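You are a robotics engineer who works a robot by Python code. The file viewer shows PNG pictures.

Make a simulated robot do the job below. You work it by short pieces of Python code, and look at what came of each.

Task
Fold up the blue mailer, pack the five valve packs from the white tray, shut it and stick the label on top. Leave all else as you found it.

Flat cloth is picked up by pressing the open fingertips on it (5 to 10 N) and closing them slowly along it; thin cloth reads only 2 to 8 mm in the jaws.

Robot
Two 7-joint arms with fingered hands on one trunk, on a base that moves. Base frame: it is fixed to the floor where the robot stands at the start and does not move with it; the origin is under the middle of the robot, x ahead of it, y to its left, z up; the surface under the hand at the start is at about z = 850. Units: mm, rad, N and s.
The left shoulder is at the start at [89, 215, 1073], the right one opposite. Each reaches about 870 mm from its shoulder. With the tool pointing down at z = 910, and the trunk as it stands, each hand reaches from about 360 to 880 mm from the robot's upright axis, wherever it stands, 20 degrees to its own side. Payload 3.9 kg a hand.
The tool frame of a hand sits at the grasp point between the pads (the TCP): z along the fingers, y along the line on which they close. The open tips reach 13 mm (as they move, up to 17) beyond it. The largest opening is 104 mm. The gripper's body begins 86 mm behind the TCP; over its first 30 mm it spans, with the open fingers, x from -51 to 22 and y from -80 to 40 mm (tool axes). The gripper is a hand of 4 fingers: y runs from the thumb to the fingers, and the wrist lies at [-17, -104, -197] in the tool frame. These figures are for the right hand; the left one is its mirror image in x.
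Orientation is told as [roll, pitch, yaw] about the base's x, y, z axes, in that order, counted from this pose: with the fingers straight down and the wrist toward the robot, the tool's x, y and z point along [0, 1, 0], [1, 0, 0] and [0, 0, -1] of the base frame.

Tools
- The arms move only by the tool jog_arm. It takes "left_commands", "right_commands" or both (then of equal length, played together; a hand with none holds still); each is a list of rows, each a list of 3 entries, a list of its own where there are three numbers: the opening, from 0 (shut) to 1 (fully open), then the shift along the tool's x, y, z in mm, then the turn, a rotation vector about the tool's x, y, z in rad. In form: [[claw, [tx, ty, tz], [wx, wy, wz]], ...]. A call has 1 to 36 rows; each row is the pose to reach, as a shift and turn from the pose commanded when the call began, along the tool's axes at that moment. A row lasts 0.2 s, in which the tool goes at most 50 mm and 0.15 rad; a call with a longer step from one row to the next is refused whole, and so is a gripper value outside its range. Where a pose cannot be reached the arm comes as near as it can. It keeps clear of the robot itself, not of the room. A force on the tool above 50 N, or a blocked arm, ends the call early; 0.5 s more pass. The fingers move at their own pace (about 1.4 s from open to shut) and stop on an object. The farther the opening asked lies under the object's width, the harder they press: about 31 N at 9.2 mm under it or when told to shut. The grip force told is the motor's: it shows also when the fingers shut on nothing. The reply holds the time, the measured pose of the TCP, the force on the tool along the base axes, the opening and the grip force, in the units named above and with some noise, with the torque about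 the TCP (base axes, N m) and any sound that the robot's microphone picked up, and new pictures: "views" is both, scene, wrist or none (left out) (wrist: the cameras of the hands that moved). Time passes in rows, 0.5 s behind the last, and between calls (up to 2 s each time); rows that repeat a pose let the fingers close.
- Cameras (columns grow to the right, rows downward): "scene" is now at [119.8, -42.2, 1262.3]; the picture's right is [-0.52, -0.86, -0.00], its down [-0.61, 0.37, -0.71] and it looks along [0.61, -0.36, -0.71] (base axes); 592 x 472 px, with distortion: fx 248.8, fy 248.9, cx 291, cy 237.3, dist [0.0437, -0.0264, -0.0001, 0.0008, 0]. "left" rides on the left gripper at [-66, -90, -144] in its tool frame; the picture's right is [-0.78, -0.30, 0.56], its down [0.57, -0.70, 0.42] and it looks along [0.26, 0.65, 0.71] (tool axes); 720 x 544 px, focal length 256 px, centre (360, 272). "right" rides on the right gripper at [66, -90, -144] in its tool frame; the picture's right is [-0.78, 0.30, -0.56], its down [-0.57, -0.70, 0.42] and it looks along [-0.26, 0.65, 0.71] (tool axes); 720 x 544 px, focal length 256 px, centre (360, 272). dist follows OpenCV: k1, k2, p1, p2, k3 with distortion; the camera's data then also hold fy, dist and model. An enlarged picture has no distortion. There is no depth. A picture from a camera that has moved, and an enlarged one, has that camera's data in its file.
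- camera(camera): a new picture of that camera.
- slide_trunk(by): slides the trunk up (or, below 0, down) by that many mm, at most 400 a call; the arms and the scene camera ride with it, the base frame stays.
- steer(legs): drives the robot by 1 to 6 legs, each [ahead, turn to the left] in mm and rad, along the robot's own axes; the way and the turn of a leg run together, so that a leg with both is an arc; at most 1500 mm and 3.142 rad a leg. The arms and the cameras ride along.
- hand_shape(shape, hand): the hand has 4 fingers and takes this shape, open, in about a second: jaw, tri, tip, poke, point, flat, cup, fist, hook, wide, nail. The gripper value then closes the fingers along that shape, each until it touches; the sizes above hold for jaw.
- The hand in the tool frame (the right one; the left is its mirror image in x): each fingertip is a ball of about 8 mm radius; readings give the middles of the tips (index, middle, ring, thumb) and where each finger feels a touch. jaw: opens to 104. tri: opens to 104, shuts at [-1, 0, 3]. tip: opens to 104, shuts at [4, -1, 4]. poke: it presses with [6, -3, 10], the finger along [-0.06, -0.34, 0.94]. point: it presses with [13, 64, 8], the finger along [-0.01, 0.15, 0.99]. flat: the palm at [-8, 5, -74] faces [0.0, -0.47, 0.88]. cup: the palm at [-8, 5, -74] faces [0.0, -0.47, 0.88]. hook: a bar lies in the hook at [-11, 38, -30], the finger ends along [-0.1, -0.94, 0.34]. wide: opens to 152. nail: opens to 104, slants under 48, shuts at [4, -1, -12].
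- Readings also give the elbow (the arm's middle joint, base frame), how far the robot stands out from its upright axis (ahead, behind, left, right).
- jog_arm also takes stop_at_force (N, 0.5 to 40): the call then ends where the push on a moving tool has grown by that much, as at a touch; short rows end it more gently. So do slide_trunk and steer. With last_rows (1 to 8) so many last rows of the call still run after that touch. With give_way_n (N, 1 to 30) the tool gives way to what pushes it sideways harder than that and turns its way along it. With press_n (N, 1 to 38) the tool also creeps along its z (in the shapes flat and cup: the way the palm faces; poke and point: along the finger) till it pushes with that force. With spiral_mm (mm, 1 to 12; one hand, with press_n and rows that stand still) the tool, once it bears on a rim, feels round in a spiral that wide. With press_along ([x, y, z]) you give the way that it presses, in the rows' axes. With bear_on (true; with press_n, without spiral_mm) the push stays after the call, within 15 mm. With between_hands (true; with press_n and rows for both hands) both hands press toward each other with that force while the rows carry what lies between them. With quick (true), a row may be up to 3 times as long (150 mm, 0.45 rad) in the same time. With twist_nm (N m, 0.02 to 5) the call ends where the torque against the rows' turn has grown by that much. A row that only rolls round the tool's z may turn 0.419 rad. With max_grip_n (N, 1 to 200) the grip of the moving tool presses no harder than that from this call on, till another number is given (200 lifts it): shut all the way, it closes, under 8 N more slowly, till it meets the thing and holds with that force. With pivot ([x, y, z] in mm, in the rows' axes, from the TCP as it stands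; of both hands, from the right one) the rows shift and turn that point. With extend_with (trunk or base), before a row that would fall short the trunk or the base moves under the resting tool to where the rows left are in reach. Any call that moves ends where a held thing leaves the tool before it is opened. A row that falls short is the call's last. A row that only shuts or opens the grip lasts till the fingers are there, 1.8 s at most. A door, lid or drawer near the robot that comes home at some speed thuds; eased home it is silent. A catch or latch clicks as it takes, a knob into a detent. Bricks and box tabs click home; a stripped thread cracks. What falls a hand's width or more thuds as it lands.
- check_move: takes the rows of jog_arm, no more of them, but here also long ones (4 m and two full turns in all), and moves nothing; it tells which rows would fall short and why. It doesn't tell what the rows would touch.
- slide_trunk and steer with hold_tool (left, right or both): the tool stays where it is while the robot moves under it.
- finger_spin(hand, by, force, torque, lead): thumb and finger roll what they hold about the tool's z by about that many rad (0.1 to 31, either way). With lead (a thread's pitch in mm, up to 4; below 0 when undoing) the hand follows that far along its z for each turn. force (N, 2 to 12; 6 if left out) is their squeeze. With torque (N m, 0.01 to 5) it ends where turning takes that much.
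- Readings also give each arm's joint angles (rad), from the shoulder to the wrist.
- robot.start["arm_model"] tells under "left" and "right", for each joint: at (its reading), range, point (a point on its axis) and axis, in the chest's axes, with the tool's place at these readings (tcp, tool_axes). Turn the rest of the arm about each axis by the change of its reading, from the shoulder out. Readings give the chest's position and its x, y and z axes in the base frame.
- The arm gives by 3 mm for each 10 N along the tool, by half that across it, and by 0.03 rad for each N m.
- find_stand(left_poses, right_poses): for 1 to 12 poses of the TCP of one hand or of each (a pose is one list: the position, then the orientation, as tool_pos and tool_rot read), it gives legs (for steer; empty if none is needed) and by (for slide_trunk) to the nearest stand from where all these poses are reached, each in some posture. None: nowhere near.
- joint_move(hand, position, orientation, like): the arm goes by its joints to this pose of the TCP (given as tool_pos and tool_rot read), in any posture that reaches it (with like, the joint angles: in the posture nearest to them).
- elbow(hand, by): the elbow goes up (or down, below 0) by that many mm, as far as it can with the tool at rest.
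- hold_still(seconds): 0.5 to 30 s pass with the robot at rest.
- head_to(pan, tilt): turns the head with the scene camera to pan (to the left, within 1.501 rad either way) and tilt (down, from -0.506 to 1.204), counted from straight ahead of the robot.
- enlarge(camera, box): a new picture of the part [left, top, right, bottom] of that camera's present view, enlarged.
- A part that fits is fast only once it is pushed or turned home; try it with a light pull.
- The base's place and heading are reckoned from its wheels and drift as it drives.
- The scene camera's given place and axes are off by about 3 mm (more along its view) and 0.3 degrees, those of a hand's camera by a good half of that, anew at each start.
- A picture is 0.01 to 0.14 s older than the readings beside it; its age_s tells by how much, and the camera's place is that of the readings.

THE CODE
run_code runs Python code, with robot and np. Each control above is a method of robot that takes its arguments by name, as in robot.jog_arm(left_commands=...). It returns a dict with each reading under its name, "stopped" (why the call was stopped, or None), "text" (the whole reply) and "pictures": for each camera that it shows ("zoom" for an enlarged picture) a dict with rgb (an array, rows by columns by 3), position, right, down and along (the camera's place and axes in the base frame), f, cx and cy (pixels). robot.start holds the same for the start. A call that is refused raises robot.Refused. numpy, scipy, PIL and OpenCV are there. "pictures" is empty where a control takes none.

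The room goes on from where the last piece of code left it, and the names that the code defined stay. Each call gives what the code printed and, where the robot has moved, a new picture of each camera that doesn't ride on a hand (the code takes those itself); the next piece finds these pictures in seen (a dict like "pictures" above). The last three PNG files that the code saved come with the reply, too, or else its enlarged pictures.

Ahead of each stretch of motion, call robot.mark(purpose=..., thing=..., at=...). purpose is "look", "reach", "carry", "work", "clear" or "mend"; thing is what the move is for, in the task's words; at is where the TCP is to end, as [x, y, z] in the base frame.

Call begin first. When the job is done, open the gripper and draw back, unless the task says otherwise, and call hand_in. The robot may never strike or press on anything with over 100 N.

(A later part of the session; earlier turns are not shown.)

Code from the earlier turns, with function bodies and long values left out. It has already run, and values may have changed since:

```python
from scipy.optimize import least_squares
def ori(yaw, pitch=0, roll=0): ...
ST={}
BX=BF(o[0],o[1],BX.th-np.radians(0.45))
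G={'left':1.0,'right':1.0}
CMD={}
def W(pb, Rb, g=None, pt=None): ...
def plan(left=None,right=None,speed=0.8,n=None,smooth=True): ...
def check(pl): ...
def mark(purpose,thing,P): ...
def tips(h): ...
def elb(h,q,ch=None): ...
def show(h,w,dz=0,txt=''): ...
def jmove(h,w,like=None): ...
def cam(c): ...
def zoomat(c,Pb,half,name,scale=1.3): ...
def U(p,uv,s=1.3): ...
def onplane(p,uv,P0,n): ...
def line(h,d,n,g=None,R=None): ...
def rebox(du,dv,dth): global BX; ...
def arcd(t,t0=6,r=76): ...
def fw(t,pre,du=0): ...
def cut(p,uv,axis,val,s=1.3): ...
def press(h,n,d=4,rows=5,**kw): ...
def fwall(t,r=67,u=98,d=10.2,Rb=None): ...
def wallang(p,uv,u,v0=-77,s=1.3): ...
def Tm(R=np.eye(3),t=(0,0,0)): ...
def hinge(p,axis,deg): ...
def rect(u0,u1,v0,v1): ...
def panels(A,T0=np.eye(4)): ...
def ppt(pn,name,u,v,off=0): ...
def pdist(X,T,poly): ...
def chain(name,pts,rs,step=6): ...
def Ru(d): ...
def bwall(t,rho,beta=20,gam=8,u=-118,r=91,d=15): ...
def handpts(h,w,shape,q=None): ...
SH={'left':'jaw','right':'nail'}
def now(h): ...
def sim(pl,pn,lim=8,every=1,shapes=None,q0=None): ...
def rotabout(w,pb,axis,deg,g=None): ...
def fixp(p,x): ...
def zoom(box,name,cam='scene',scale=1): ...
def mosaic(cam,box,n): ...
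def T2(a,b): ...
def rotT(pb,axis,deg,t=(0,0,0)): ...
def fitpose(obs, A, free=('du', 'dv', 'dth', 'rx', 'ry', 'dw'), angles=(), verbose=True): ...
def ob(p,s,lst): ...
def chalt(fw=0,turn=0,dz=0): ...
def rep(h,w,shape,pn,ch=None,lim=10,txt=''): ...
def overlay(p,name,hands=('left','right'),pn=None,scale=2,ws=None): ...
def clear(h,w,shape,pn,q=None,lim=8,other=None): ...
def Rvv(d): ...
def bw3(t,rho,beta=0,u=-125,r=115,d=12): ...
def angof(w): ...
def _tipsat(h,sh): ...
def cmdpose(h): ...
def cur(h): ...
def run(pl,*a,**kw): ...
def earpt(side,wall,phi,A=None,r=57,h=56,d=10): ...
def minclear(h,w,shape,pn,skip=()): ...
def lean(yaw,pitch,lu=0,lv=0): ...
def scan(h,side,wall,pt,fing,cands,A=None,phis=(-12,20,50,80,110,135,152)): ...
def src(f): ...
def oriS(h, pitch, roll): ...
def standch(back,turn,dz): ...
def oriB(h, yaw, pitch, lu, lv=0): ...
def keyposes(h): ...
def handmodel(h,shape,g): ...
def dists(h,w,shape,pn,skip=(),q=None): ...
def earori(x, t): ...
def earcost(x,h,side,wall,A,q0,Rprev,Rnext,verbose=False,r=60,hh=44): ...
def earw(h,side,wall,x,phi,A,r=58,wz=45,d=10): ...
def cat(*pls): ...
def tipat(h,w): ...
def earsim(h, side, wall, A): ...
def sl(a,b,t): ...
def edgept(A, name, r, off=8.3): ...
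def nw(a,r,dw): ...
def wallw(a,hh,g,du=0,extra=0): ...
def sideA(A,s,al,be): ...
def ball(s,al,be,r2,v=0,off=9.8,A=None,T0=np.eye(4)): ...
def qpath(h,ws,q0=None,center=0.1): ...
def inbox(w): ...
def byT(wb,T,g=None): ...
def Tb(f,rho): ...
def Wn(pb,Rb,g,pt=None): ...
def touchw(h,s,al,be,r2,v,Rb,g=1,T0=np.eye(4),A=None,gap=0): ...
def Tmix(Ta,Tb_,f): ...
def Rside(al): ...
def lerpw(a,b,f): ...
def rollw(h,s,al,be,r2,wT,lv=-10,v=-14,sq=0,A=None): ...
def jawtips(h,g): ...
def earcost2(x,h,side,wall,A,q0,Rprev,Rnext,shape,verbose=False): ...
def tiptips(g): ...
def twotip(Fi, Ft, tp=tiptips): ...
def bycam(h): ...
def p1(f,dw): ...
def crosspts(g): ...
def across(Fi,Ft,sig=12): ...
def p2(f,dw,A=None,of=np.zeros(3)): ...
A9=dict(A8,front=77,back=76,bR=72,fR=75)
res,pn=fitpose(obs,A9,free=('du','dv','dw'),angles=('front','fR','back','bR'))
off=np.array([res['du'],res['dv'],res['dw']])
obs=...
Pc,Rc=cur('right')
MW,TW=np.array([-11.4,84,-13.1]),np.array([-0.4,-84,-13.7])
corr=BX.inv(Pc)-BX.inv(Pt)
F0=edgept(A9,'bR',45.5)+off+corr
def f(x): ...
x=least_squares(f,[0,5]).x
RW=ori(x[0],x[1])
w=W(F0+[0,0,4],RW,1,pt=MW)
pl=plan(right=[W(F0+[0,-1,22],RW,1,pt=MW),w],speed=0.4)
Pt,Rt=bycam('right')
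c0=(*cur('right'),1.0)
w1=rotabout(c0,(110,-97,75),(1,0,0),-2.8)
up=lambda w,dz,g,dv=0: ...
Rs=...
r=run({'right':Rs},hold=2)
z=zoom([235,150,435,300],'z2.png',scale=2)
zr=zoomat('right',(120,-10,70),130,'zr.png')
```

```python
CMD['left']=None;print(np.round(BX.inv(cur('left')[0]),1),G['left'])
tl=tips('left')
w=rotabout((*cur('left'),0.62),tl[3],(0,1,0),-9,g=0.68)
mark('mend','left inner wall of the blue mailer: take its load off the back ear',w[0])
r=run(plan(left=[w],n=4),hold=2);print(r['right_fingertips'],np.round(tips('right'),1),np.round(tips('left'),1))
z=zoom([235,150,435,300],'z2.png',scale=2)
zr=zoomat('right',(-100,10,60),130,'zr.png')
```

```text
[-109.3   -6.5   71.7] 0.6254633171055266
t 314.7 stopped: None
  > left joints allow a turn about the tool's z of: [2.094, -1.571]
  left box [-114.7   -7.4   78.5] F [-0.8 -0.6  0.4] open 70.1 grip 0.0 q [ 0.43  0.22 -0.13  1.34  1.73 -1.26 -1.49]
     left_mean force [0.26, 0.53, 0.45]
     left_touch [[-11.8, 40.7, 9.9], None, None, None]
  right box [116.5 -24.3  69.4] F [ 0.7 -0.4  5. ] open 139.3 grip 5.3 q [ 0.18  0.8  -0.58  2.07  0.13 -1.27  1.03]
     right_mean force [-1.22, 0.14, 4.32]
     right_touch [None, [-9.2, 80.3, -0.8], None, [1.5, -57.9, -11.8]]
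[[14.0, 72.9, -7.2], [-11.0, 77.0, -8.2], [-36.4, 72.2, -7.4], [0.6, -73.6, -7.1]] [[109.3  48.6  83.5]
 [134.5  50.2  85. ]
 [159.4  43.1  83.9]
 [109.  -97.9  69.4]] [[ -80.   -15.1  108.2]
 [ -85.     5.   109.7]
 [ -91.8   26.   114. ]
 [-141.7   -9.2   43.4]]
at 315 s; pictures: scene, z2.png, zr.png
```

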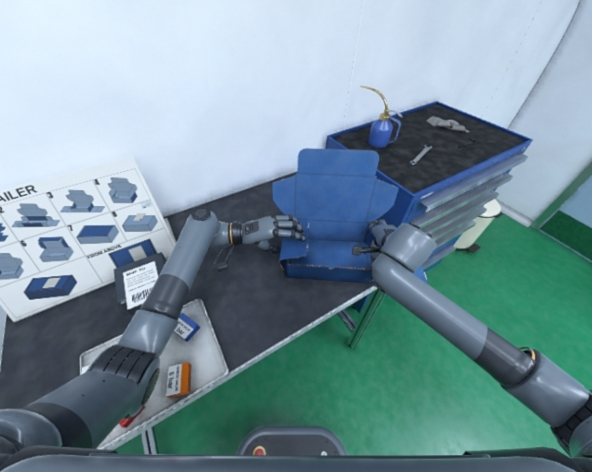

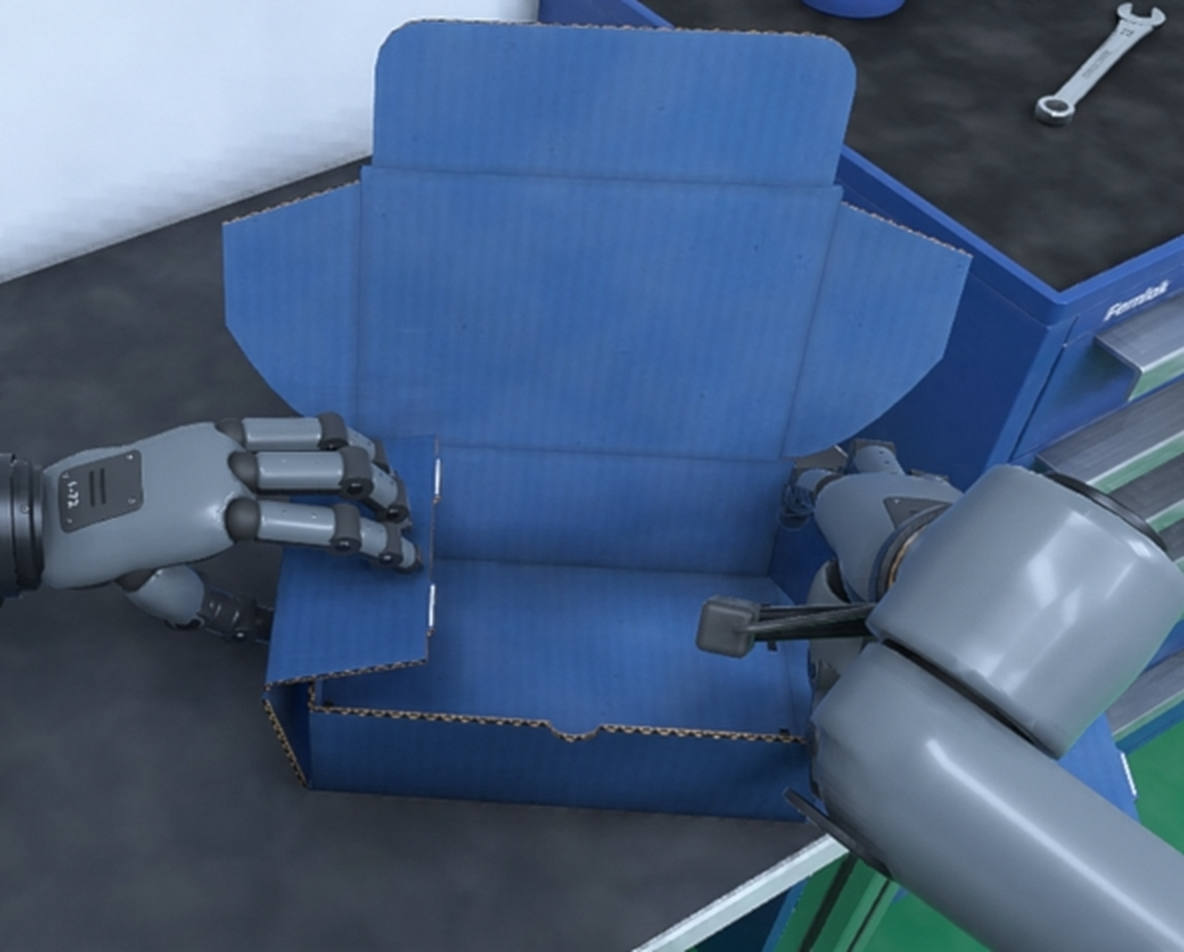

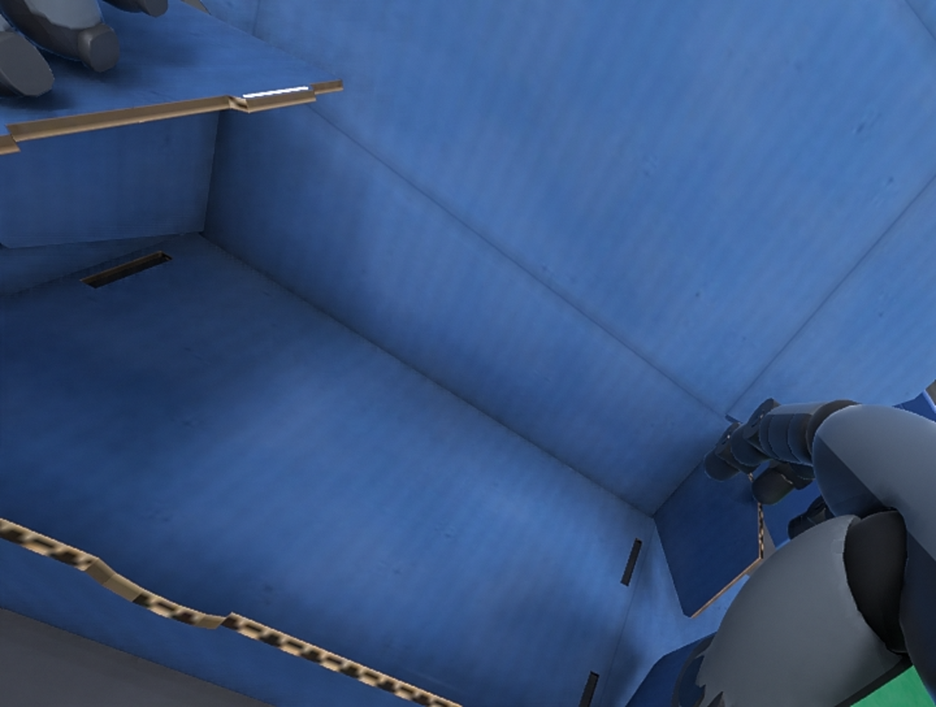

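```python
c0=(*cur('right'),0.9)
Rs=[up(c0,1.0*f,0.9-0.13*gf,-3.5*f) for f,gf in[(0.15,0),(0.33,0.17),(0.5,0.34),(0.67,0.5),(0.84,0.67),(1,0.84),(1,1)]]
mark('work','front wall and back-right ear of the blue mailer: hold both long walls upright',Rs[-1][0])
r=run({'right':Rs},hold=2);print(r['right_fingertips'],np.round(tips('right'),1))
z=zoom([235,150,435,300],'z2.png',scale=2)
zr=zoomat('right',(120,-10,70),130,'zr.png')
overlay(z,'ov.png',hands=(),pn=panels(dict(A9,front=90,back=90,oL=75)),scale=2)
```

```text
t 317.0 stopped: None
  > right joints allow a turn about the tool's z of: [1.571, -4.189]
  left box [-114.8   -7.2   78.4] F [-0.8 -0.1 -0.2] open 70.8 grip 0.1 q [ 0.43  0.22 -0.13  1.34  1.73 -1.26 -1.49]
     left_mean force [0.07, 0.41, 0.7]
     left_touch [[-12.1, 39.3, 9.5], None, None, None]
  right box [117.9 -27.7  68.6] F [-0.6 -1.   2.5] open 139.2 grip 4.3 q [ 0.17  0.8  -0.58  2.08  0.13 -1.28  1.03]
     right_mean force [-0.39, -0.02, 2.65]
     right_touch [None, [-9.2, 79.1, 0.4], None, [2.9, -56.5, -12.0]]
[[14.0, 72.9, -7.2], [-11.0, 77.0, -8.2], [-35.2, 71.1, -6.6], [0.6, -73.6, -7.1]] [[ 110.7   45.2   82.4]
 [ 135.9   46.8   83.9]
 [ 159.5   38.8   81.9]
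 [ 110.3 -101.3   68.9]]
at 317 s; pictures: scene, z2.png, zr.png, ov.png
```

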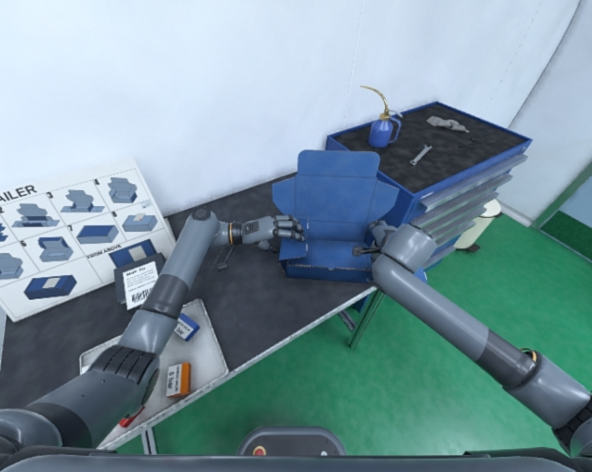

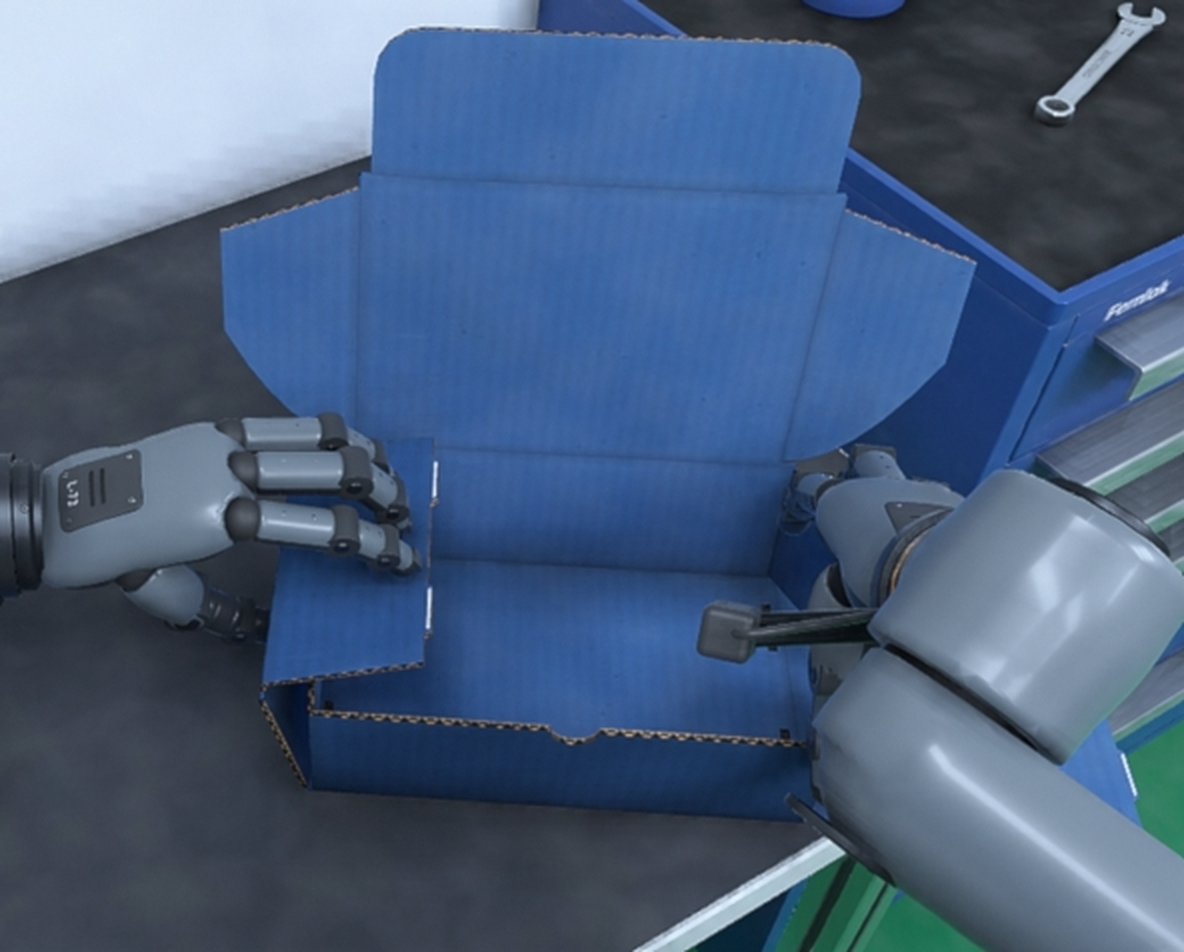

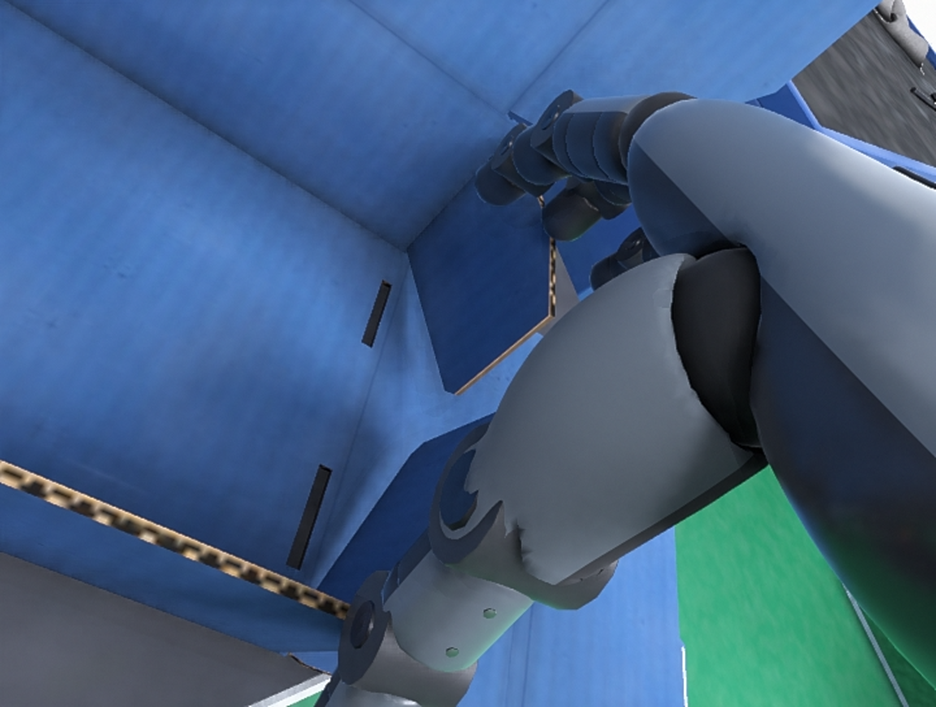

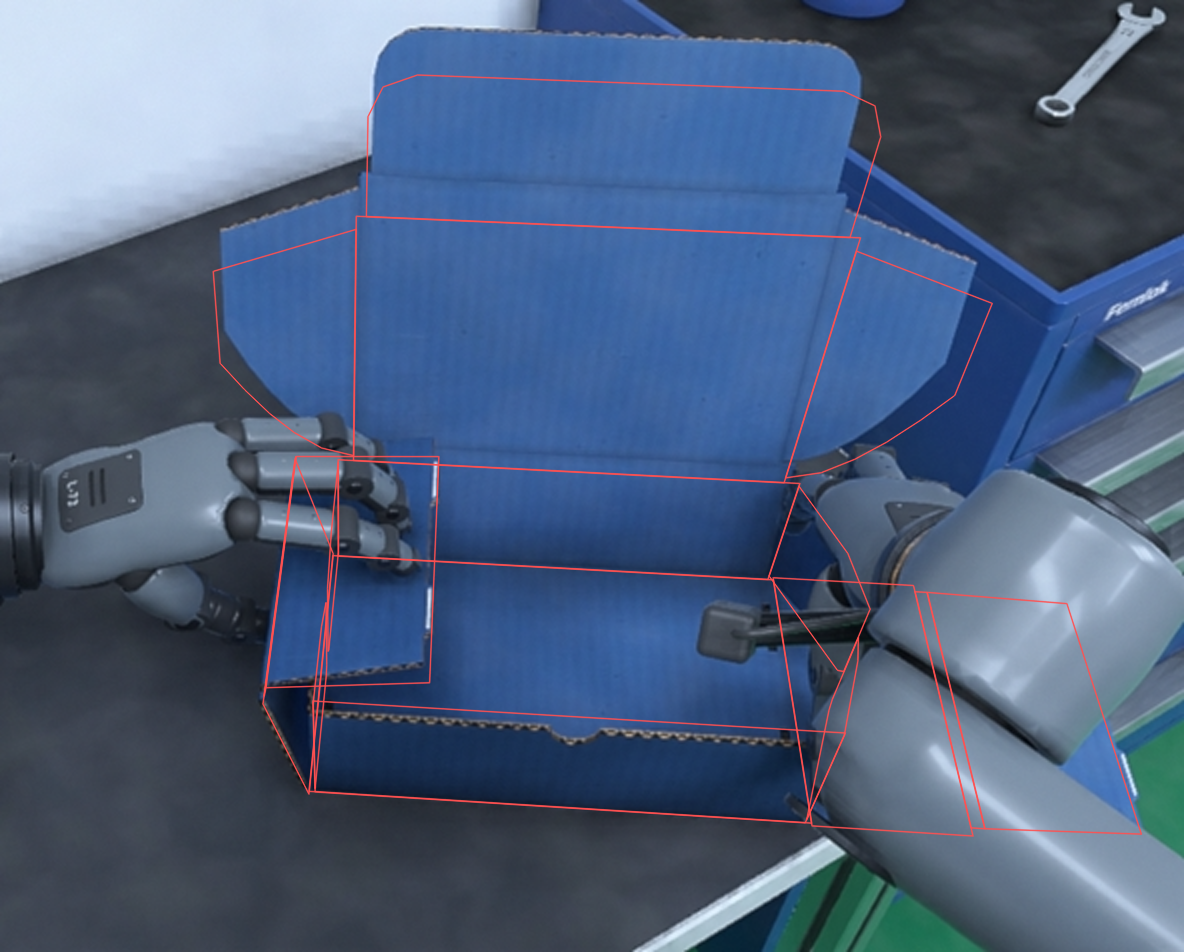

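```python
def widemid(g,lag=3):
    y=8+76*g;t=(84-y)/24;return np.array([-11,y+lag,-13.1+15.3*t+4*t*(1-t)-0.55*lag])
Pc,Rc=cur('right');Rb=BX.M.T@Rc
Fn=BX.inv(Pc+Rc@np.array(ST['right_fingertips'][1]));print('finger (cmd)',np.round(Fn,1))
Fe=np.array([Fn[0]-1.5,Fn[1]-12,Fn[2]-5.2]);R1=Ru(-1.2)@Rb
m0=np.array(ST['right_fingertips'][1])
Rs=[]
for f,mf,g in[(0.08,0.0,0.9),(0.22,0.5,0.93),(0.45,1,0.93),(0.7,1,0.93),(0.9,1,0.93),(1,1,0.93)]:
    Rs.append(W(Fn+(Fe-Fn)*f-[0,0,0.8*np.sin(np.pi*f)*0],sl(Rb,R1,f),g,pt=m0+(widemid(0.93)-m0)*mf))
gs=[0.93,0.9,0.87,0.84,0.81,0.8,0.8]
for k in range(6): Rs.append(W(Fe,R1,gs[k],pt=widemid(gs[k+1])))
print([np.round(BX.inv(w[0]),1).tolist()+[w[2]] for w in Rs])
mark('work','front wall and back-right ear of the blue mailer: hold both long walls upright',Rs[-1][0])
r=run({'right':Rs},hold=2);print(r['right_fingertips'],np.round(tips('right'),1))
z=zoom([235,150,435,300],'z2.png',scale=2)
zr=zoomat('right',(120,-10,70),130,'zr.png')
overlay(z,'ov.png',hands=(),pn=panels(dict(A9,front=90,back=90,oL=75)),scale=2)
```

```text
finger (cmd) [135.9  47.   83.6]
[[117.6, -28.5, 68.1, 0.9], [117.2, -32.5, 66.1, 0.93], [116.7, -37.5, 63.9, 0.93], [116.3, -40.6, 63.0, 0.93], [116.0, -43.1, 62.3, 0.93], [115.8, -44.3, 61.9, 0.93], [116.0, -42.2, 63.7, 0.93], [116.2, -40.0, 65.4, 0.9], [116.4, -37.9, 67.1, 0.87], [116.6, -35.7, 68.6, 0.84], [116.7, -35.0, 69.1, 0.81], [116.7, -35.0, 69.1, 0.8]]
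t 320.7 stopped: None
  > right joints allow a turn about the tool's z of: [1.396, -4.189]
  left box [-114.6   -6.8   78.2] F [ 0.3  0.5 -0.8] open 70.5 grip 0.0 q [ 0.43  0.22 -0.13  1.34  1.73 -1.26 -1.49]
     left_mean force [0.24, -0.11, 0.69]
     left_touch [[-11.7, 39.1, 10.2], None, None, None]
  right box [118.3 -35.1  71. ] F [-0.3 -0.5  0.2] open 123.9 grip 0.1 q [ 0.16  0.8  -0.57  2.1   0.16 -1.3   1.03]
     right_mean force [0.24, 0.09, 0.25]
[[12.5, 66.5, -3.7], [-11.7, 68.1, -1.4], [-36.0, 69.1, -5.4], [0.0, -69.6, -3.3]] [[ 112.1   31.9   79.3]
 [ 136.4   31.3   77.2]
 [ 160.6   29.7   81.4]
 [ 111.6 -104.4   69.4]]
at 321 s; pictures: scene, z2.png, zr.png, ov.png
```

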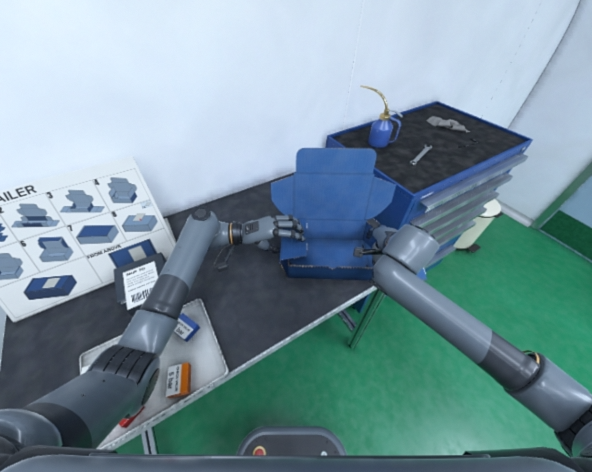

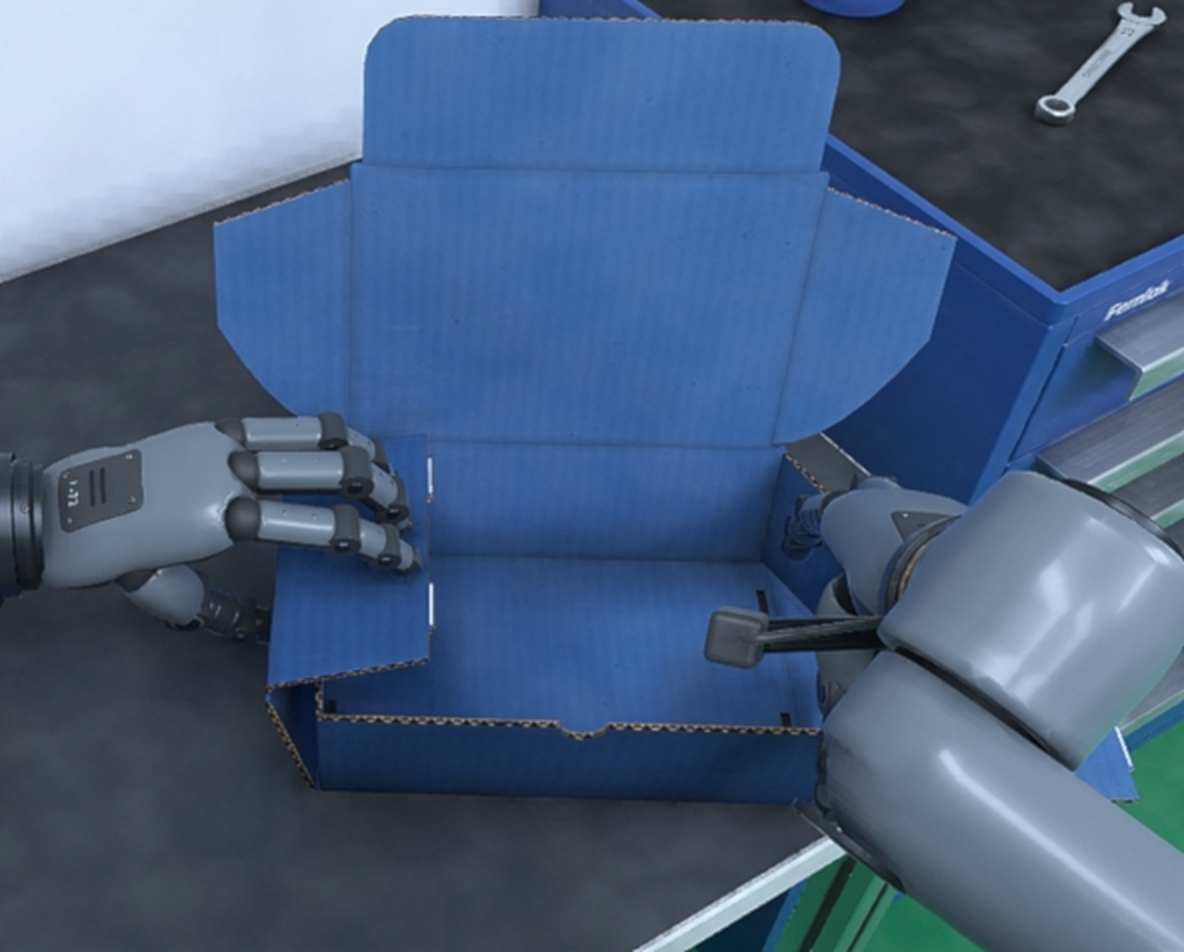

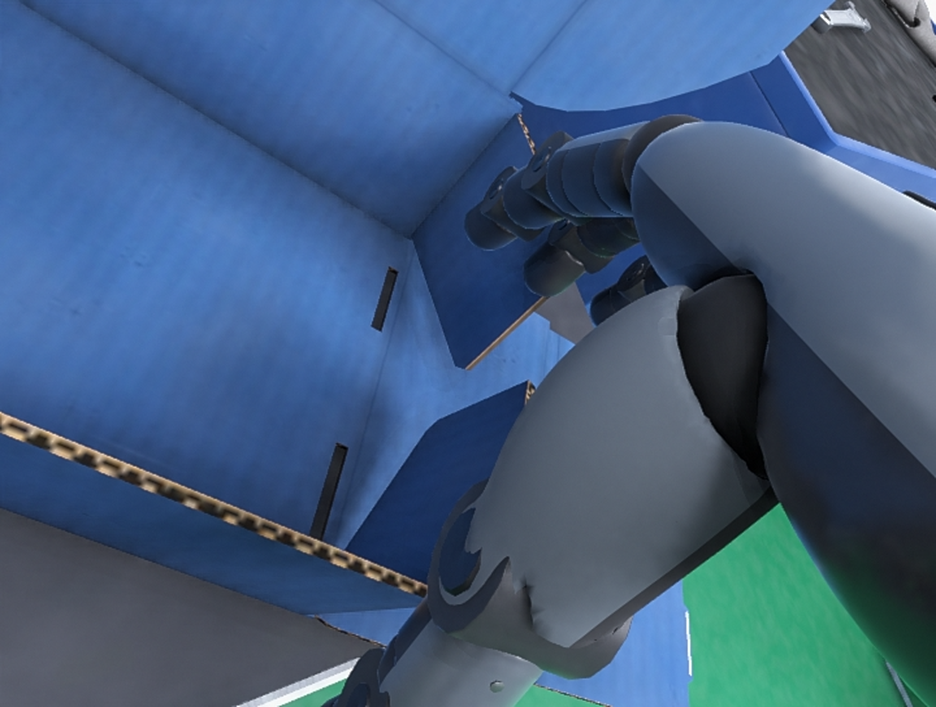

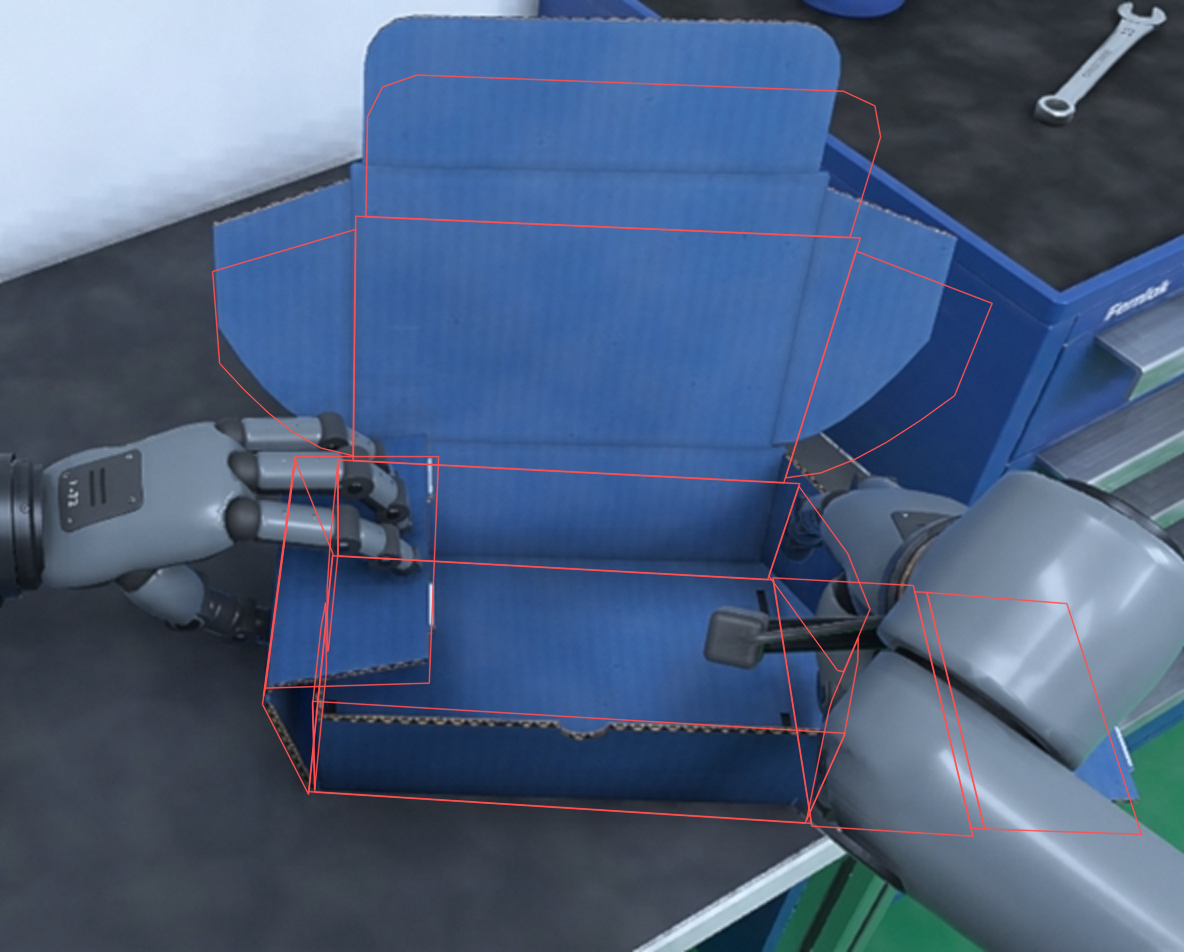

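```python
obs=ob(z,2,[((321,717),'front',(-118.5,-153),0),((558,723),'front',(-10.5,-153),0),((352,164),'lid',(-110.5,304),0),((827,171),'lid',(110.5,304),0),((761,590),'base',(115,57),1.5),((315,788),'base',(-121.5,-77),0),((268,699),'oL',(-197.5,-78.5),0),((427,660),'iL',(-278,-71.5),0),((427,434),'iL',(-278,71.5),0),((1139,800),'iR',(278,-71.5),1.5),((785,449),'back',(118.5,153),0)])
obs+=ob(zr,1.3,[((467,369),'bR',(191,84),0),((530,383),'fR',(191,-135),0),((440,418),'fR',(191,-84),-1.5),((393,268),'base',(115,57),1.5),((378,330),'base',(115,25),1.5),((342,445),'base',(115,-25),1.5),((520,115),'bR',(118.5,151),0)])
res,pn=fitpose(obs,dict(A9,oL=75,sL=24,iL=66),free=('du','dv','dth'),angles=('front','back','bR','fR','oL','iL'))
```

```text
{'du': 0.87, 'dv': 6.56, 'dth': 2.12, 'front': 81.92, 'back': 78.34, 'bR': 66.79, 'fR': 72.11, 'oL': 73.6, 'iL': 67.14} res [-0.7  0.1  1.4  0.6  0.7 -0.7  0.8  0.4 -0.3 -0.4  0.4 -0.3 -0.7  1.3
  0.6 -0.2  0.2 -0.1 -0.1  0.9  0.8 -0.3 -0.   0.2 -0.5 -0.8 -0.1  1.4
  0.2 -0.5 -0.9 -1.2 -0.2 -1.  -0.8 -0.8]
at 321 s; pictures: none, as the robot has not moved
```

```python
rebox(0.9,6.4,2.1)
A9=dict(A9,front=82,back=78.3,bR=66.8,fR=72.1,oL=73.6,sL=24,iL=67)
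_hm2=handmodel
def handmodel(h,shape,g):
    if shape!='wide': return _hm2(h,shape,g)
    gj=g*152/104
    if gj<=1: return _hm2(h,'jaw',gj)
    nm,p,r=_hm2(h,'jaw',1.0);p=p.copy();t=(gj-1)/0.4615
    for i,n_ in enumerate(nm):
        if n_[:4] in('inde','midd','ring','thum'):
            k=np.clip((p[i,2]+70)/73,0,1);p[i,1]+=np.sign(p[i,1])*24*t*k**1.5;p[i,2]-=17*t*k**2
    return nm,p,r
SH['right']='wide';CMD['right']=None
Pb,Rb,_=inbox((*cur('right'),0));print(np.round(Pb,1),np.round(tips('right')))
Ep=ppt(panels(dict(A9,bR=88)),'bR',118.5+52,77+42);print(np.round(Ep,1))
RE=lean(92,0,0,0)
wps=[W(Pb+[0,-1,14],Rb,0.78),W((122,-18,108),sl(Rb,lean(103,0),0.3),0.58),W((131,22,112),sl(Rb,lean(103,0),0.85),0.38),W((134,35,84),lean(103,0),0.33),W((132,36,Ep[2]+3),lean(101,0),0.26)]
pl=plan(right=wps,speed=0.85);sim(pl,panels(A9),lim=10);check(pl)
wg=W(Ep,RE,0);we=rotabout(wg,(0,77,1.5),(1,0,0),12.7)
print(np.round(BX.inv(we[0]),1),clear('right',we,'wide',panels(dict(A9,back=91,bR=88)),lim=14))
```

```text
BX [ 487.32145983 -384.89134147  850.        ] -30.52999999999999
[114.1 -44.8  69.4] [[ 112.   21.   79.]
 [ 136.   20.   77.]
 [ 160.   17.   81.]
 [ 107. -115.   69.]]
[120.3  34.6  53.2]
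18 r bR/thumb0:9  [ 0.91  0.8  -0.77  1.05  1.79 -1.45 -1.47]
rows [19]
every row is in reach
right fingertips at the last pose, as now bent (base frame): [[461.0, -449.0, 909.0], [484.0, -456.0, 907.0], [508.0, -464.0, 911.0], [428.0, -582.0, 910.0]]
[120.3  24.3  42.6] bR/thumb0:-2 bR/index0:-2 bR/middle0:-2 bR/ring:-2 bR/index1:5 bR/middle1:5 bR/thumb1:9
at 321 s; pictures: scene
```

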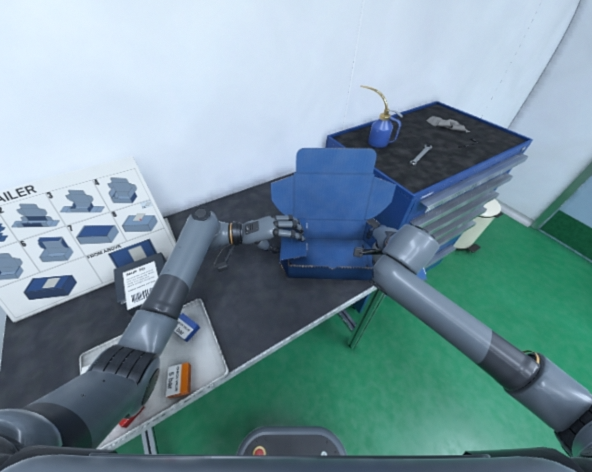

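```python
wps=[W(Pb+[0,-1,14],Rb,0.78),W((122,-18,108),sl(Rb,lean(98,0),0.3),0.58),W((131,22,112),sl(Rb,lean(98,0),0.85),0.38),W((134,35,84),lean(98,0),0.34),W((131,36,Ep[2]+4),lean(97,0),0.25),W(Ep+[3,0,0],lean(94,0),0.09),wg]
pl=plan(right=wps,speed=0.8);sim(pl,panels(A9),lim=6,every=2)
mark('mend','back-right ear of the blue mailer: pinch it to hold the back wall',wg[0])
r=run(pl,hold=2);print(r['right_fingertips'])
if not r['stopped'] and r['right_finger_force']>15:
    Rs=[]
    for f in(0.1,0.3,0.55,0.78,0.93,1):
        w=rotabout(wg,(0,77,1.5),(1,0,0),12.7*f);Rs.append((w[0]-[0,0,1+2*f],w[1],0))
    mark('work','back wall of the blue mailer: stand it upright',Rs[-1][0])
    r=run({'right':Rs},hold=2)
z=zoom([235,150,435,300],'z2.png',scale=2)
zr=zoomat('right',(0,0,50),190,'zr.png')
overlay(z,'ov.png',hands=(),pn=panels(dict(A9,back=91,bR=88)),scale=2)
```

```text
18 r bR/thumb0:-7 bR/thumb1:-1  
20 r bR/thumb0:-12 bR/thumb1:-12 bR/ring:6  [ 0.83  0.83 -0.72  1.19  1.74 -1.34 -1.28]
t 325.7 stopped: None
  > right joints allow a turn about the tool's z of: [4.014, -0.698]
  left box [-116.    -9.    78.2] F [-0.4 -0.3  2.1] open 69.3 grip 0.0 q [ 0.43  0.22 -0.13  1.34  1.73 -1.26 -1.49]
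     left_mean force [0.08, -0.06, 0.55]
     left_touch [[-11.4, 38.9, 9.9], None, None, None]
  right box [118.3  34.9  52.8] F [0.2 0.  0.4] open 0.1 grip 21.7 q [ 0.78  0.76 -0.6   1.19  1.63 -1.4  -1.27]
     right_mean force [-0.03, 0.28, 0.07]
     right_touch [[7.1, -3.5, 3.7], [-12.7, -0.8, 5.7], [-31.1, 0.2, 0.7], [0.5, -5.2, 2.3]]
[[7.2, 4.6, 4.0], [-10.8, 5.1, 4.3], [-29.8, 5.5, 1.1], [0.3, -12.7, 2.8]]
t 327.6 stopped: None
  > right joints allow a turn about the tool's z of: [4.538, -2.269]
  left box [-115.9   -8.9   78.2] F [-0.8 -0.   0. ] open 69.3 grip 0.1 q [ 0.43  0.22 -0.13  1.34  1.73 -1.26 -1.49]
     left_mean force [0.62, 0.05, 0.76]
     left_touch [[-12.4, 39.2, 9.7], None, None, None]
  right box [120.2  26.1  39.9] F [1.1 1.  0.8] open 0.1 grip 27.9 q [ 0.6   0.87 -0.57  1.48  1.56 -1.18 -1.29]
     right_mean force [0.16, 0.57, 1.41]
     right_touch [[6.5, -2.7, 4.4], [-10.9, -2.7, 3.5], [-30.1, -1.1, -0.3], [-0.3, -4.3, 1.7]]
at 328 s; pictures: scene, z2.png, zr.png, ov.png
```

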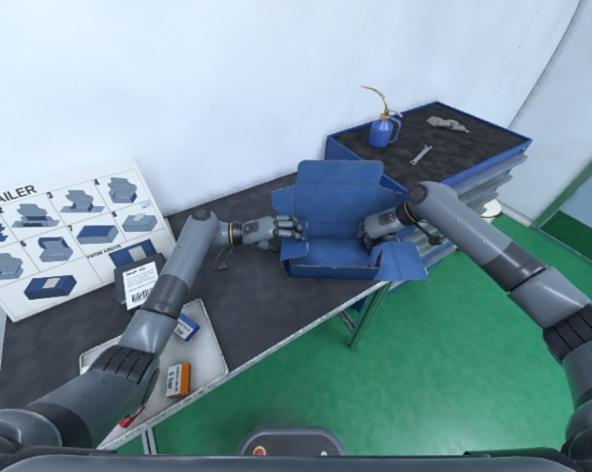

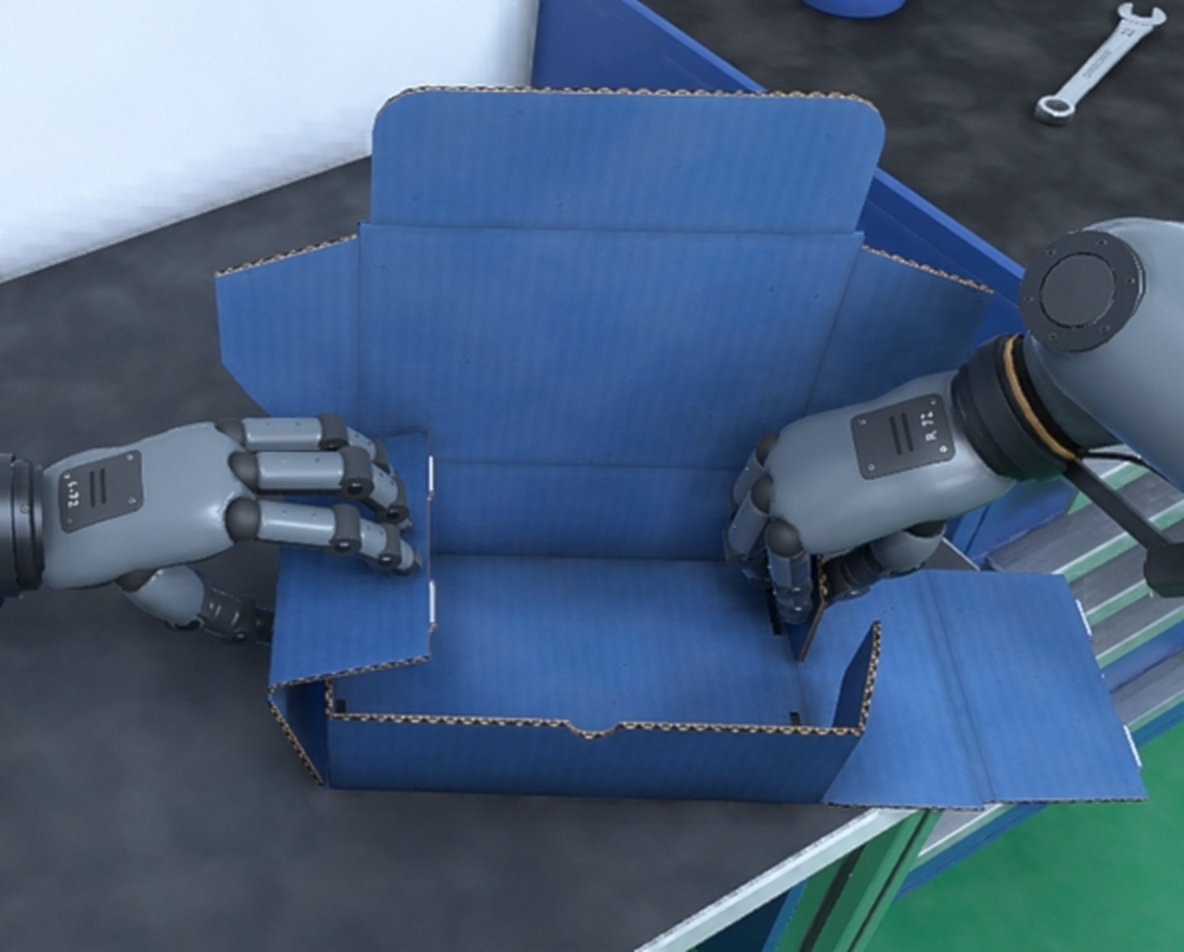

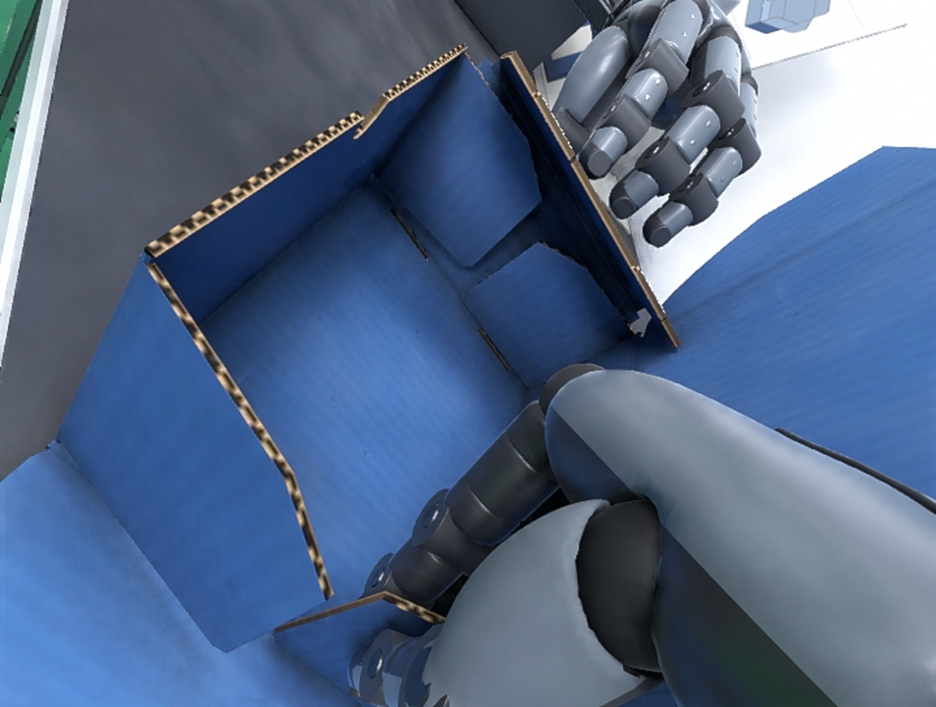

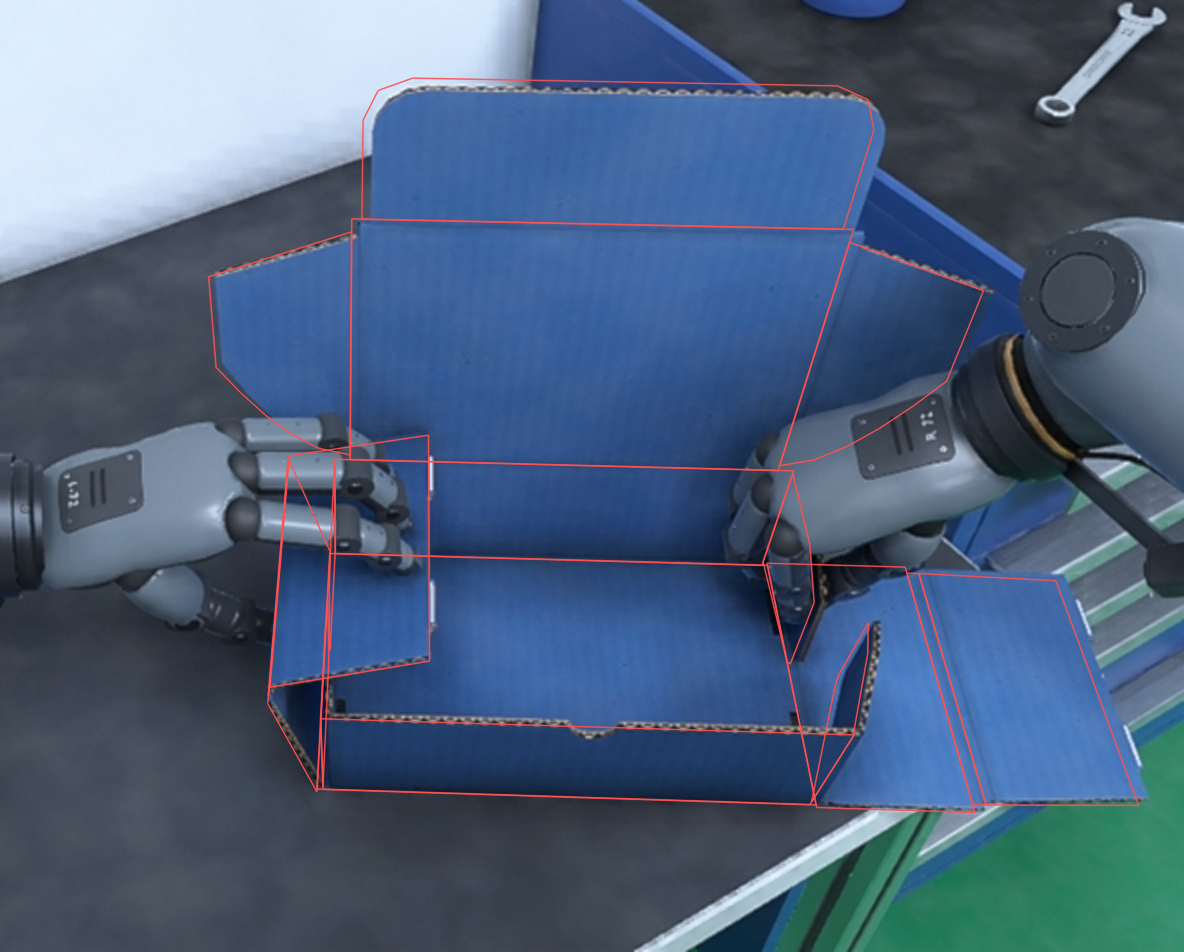

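```python
obs=ob(z,2,[((330,715),'front',(-118.5,-153),0),((863,733),'front',(118.5,-153),0),((326,787),'base',(-121.5,-77),0),((1146,799),'iR',(278,-71.5),1.5),((1063,574),'iR',(278,71.5),1.5),((359,222),'lid',(-110.5,304),0),((863,232),'lid',(110.5,304),0),((270,696),'oL',(-197.5,-78.5),0),((429,657),'iL',(-278,-71.5),0),((428,430),'iL',(-278,71.5),0),((877,622),'fR',(191,-135),0)])
obs+=ob(zr,1.3,[((541,203),'fL',(-191,-135),0),((540,242),'bL',(-191,135),0),((465,47),'front',(-118.5,-153),0),((678,346),'iL',(-278,71.5),0),((508,54),'iL',(-278,-71.5),0),((427,260),'base',(-115,-25),1.5),((480,328),'base',(-115,25),1.5),((329,596),'fR',(191,-135),0)])
res,pn=fitpose(obs,dict(A9,back=91),free=('du','dv','dth'),angles=('front','back','fR','oL','iL','fL','bL'))
rebox(res['du'],res['dv'],res['dth']);A9.update({k:float(res[k]) for k in('front','back','fR','oL','iL','fL','bL')});A9['bR']=88
print(np.round(tips('left'),1))
wps=[rollw('left','L',al,be,r2,wT,v=-12) for al,be,r2,wT in[(82,88,52,45),(89,95,49,46),(90,112,45,46),(90,130,43,44),(90,148,42,42)]]
Pr,Rr=cur('right')
pl=plan(left=wps,right=[(Pr-[0,0,2],Rr,0),(Pr-[0,0,2.5],Rr,0)],speed=0.33)
pl['right']=[(Pr-[0,0,2.5*min(1,(k+1)/2)],Rr,0) for k in range(len(pl['left']))]
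print(len(pl['left']),[round(w[2],2) for w in pl['left']]);sim(pl,{k:v for k,v in panels(A9).items() if k in('back','lid','dL','front')},lim=15,every=2)
```

```text
{'du': 3.94, 'dv': 0.97, 'dth': 0.16, 'front': 81.82, 'back': 91.82, 'fR': 71.41, 'oL': 71.36, 'iL': 67.44, 'fL': 88.6, 'bL': 85.23} res [-0.5  1.  -0.4 -0.4 -0.7  0.1  0.3  0.4 -0.6  0.9  0.  -0.1 -0.4 -0.3
 -0.1  3.1  0.2 -0.1 -0.2  0.7  0.  -0.6 -0.4 -0.2 -0.8 -0.5  0.1  0.5
  0.5  1.2  1.8  1.  -0.2  0.6 -1.4  2.  -0.1  0.2]
BX [ 486.15550383 -388.77786261  850.        ] -30.369999999999987
[[ -86.9  -18.6  106.6]
 [ -89.7    1.6  109.4]
 [ -95.6   22.9  113.6]
 [-147.   -10.3   43.1]]
16 [0.66, 0.63, 0.61, 0.6, 0.59, 0.58, 0.55, 0.52, 0.49, 0.46, 0.43, 0.39, 0.36, 0.33, 0.31, 0.3]
0 r back/ring:13  
2 r back/ring:13  
4 r back/ring:13  
6 r back/ring:13  
8 r back/ring:13  
10 r back/ring:13  
12 r back/ring:13  
14 r back/ring:13  
15 l   [ 0.67  0.49 -0.69  1.52  1.36 -1.05 -0.99]
15 r back/ring:13  [ 0.6   0.89 -0.6   1.49  1.58 -1.15 -1.29]
at 328 s; pictures: none, as the robot has not moved
```

```python
n=len(pl['left']);r0=(Pr,Rr,0);r90=rotabout(r0,(0,77,1.5),(1,0,0),-1.5);rp=(Pr-[0,0,2.5],Rr,0)
pl['right']=[lerpw(r0,rp,0.6),rp,rp,rp,rp,rp,lerpw(rp,r90,0.35),lerpw(rp,r90,0.75)]+[r90]*(n-8)
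mark('work','left inner wall of the blue mailer',wps[-1][0])
r=run(pl,hold=2);print(r['left_fingertips'],np.round(tips('left')))
z=zoom([235,165,395,290],'z2.png',scale=2)
zr=zoomat('right',(-110,0,45),110,'zr.png')
zl=zoomat('left',(-115,0,60),130,'zl.png')
```

```text
t 331.7 stopped: None
  > left joints allow a turn about the tool's z of: [2.443, -1.396]
  > right joints allow a turn about the tool's z of: [4.538, -2.269]
  left box [-110.7   -4.8   50.4] F [0.9 0.5 0.7] open 33.7 grip 9.3 q [ 0.58  0.32 -0.49  1.5   1.18 -1.22 -1.05]
     left_mean force [-0.2, -0.97, 0.39]
     left_touch [[-8.4, 18.8, 5.6], None, None, [-0.6, -14.8, 2.9]]
  right box [115.8  24.9  40.4] F [ 1.  -0.8  1. ] open 0.1 grip 27.5 q [ 0.61  0.87 -0.57  1.47  1.57 -1.19 -1.28]
     right_mean force [0.02, 0.42, 1.09]
     right_touch [[7.1, -2.4, 3.8], [-10.9, -1.7, 3.3], [-29.7, -3.1, -0.1], [-0.4, -5.1, 1.7]]
[[-9.1, 24.1, 3.8], [11.2, 24.7, 2.2], [31.4, 21.2, 0.8], [-0.3, -22.3, 1.4]] [[ -86.  -13.   50.]
 [ -86.    7.   55.]
 [ -91.   26.   59.]
 [-132.   -5.   45.]]
at 332 s; pictures: scene, z2.png, zr.png, zl.png
```

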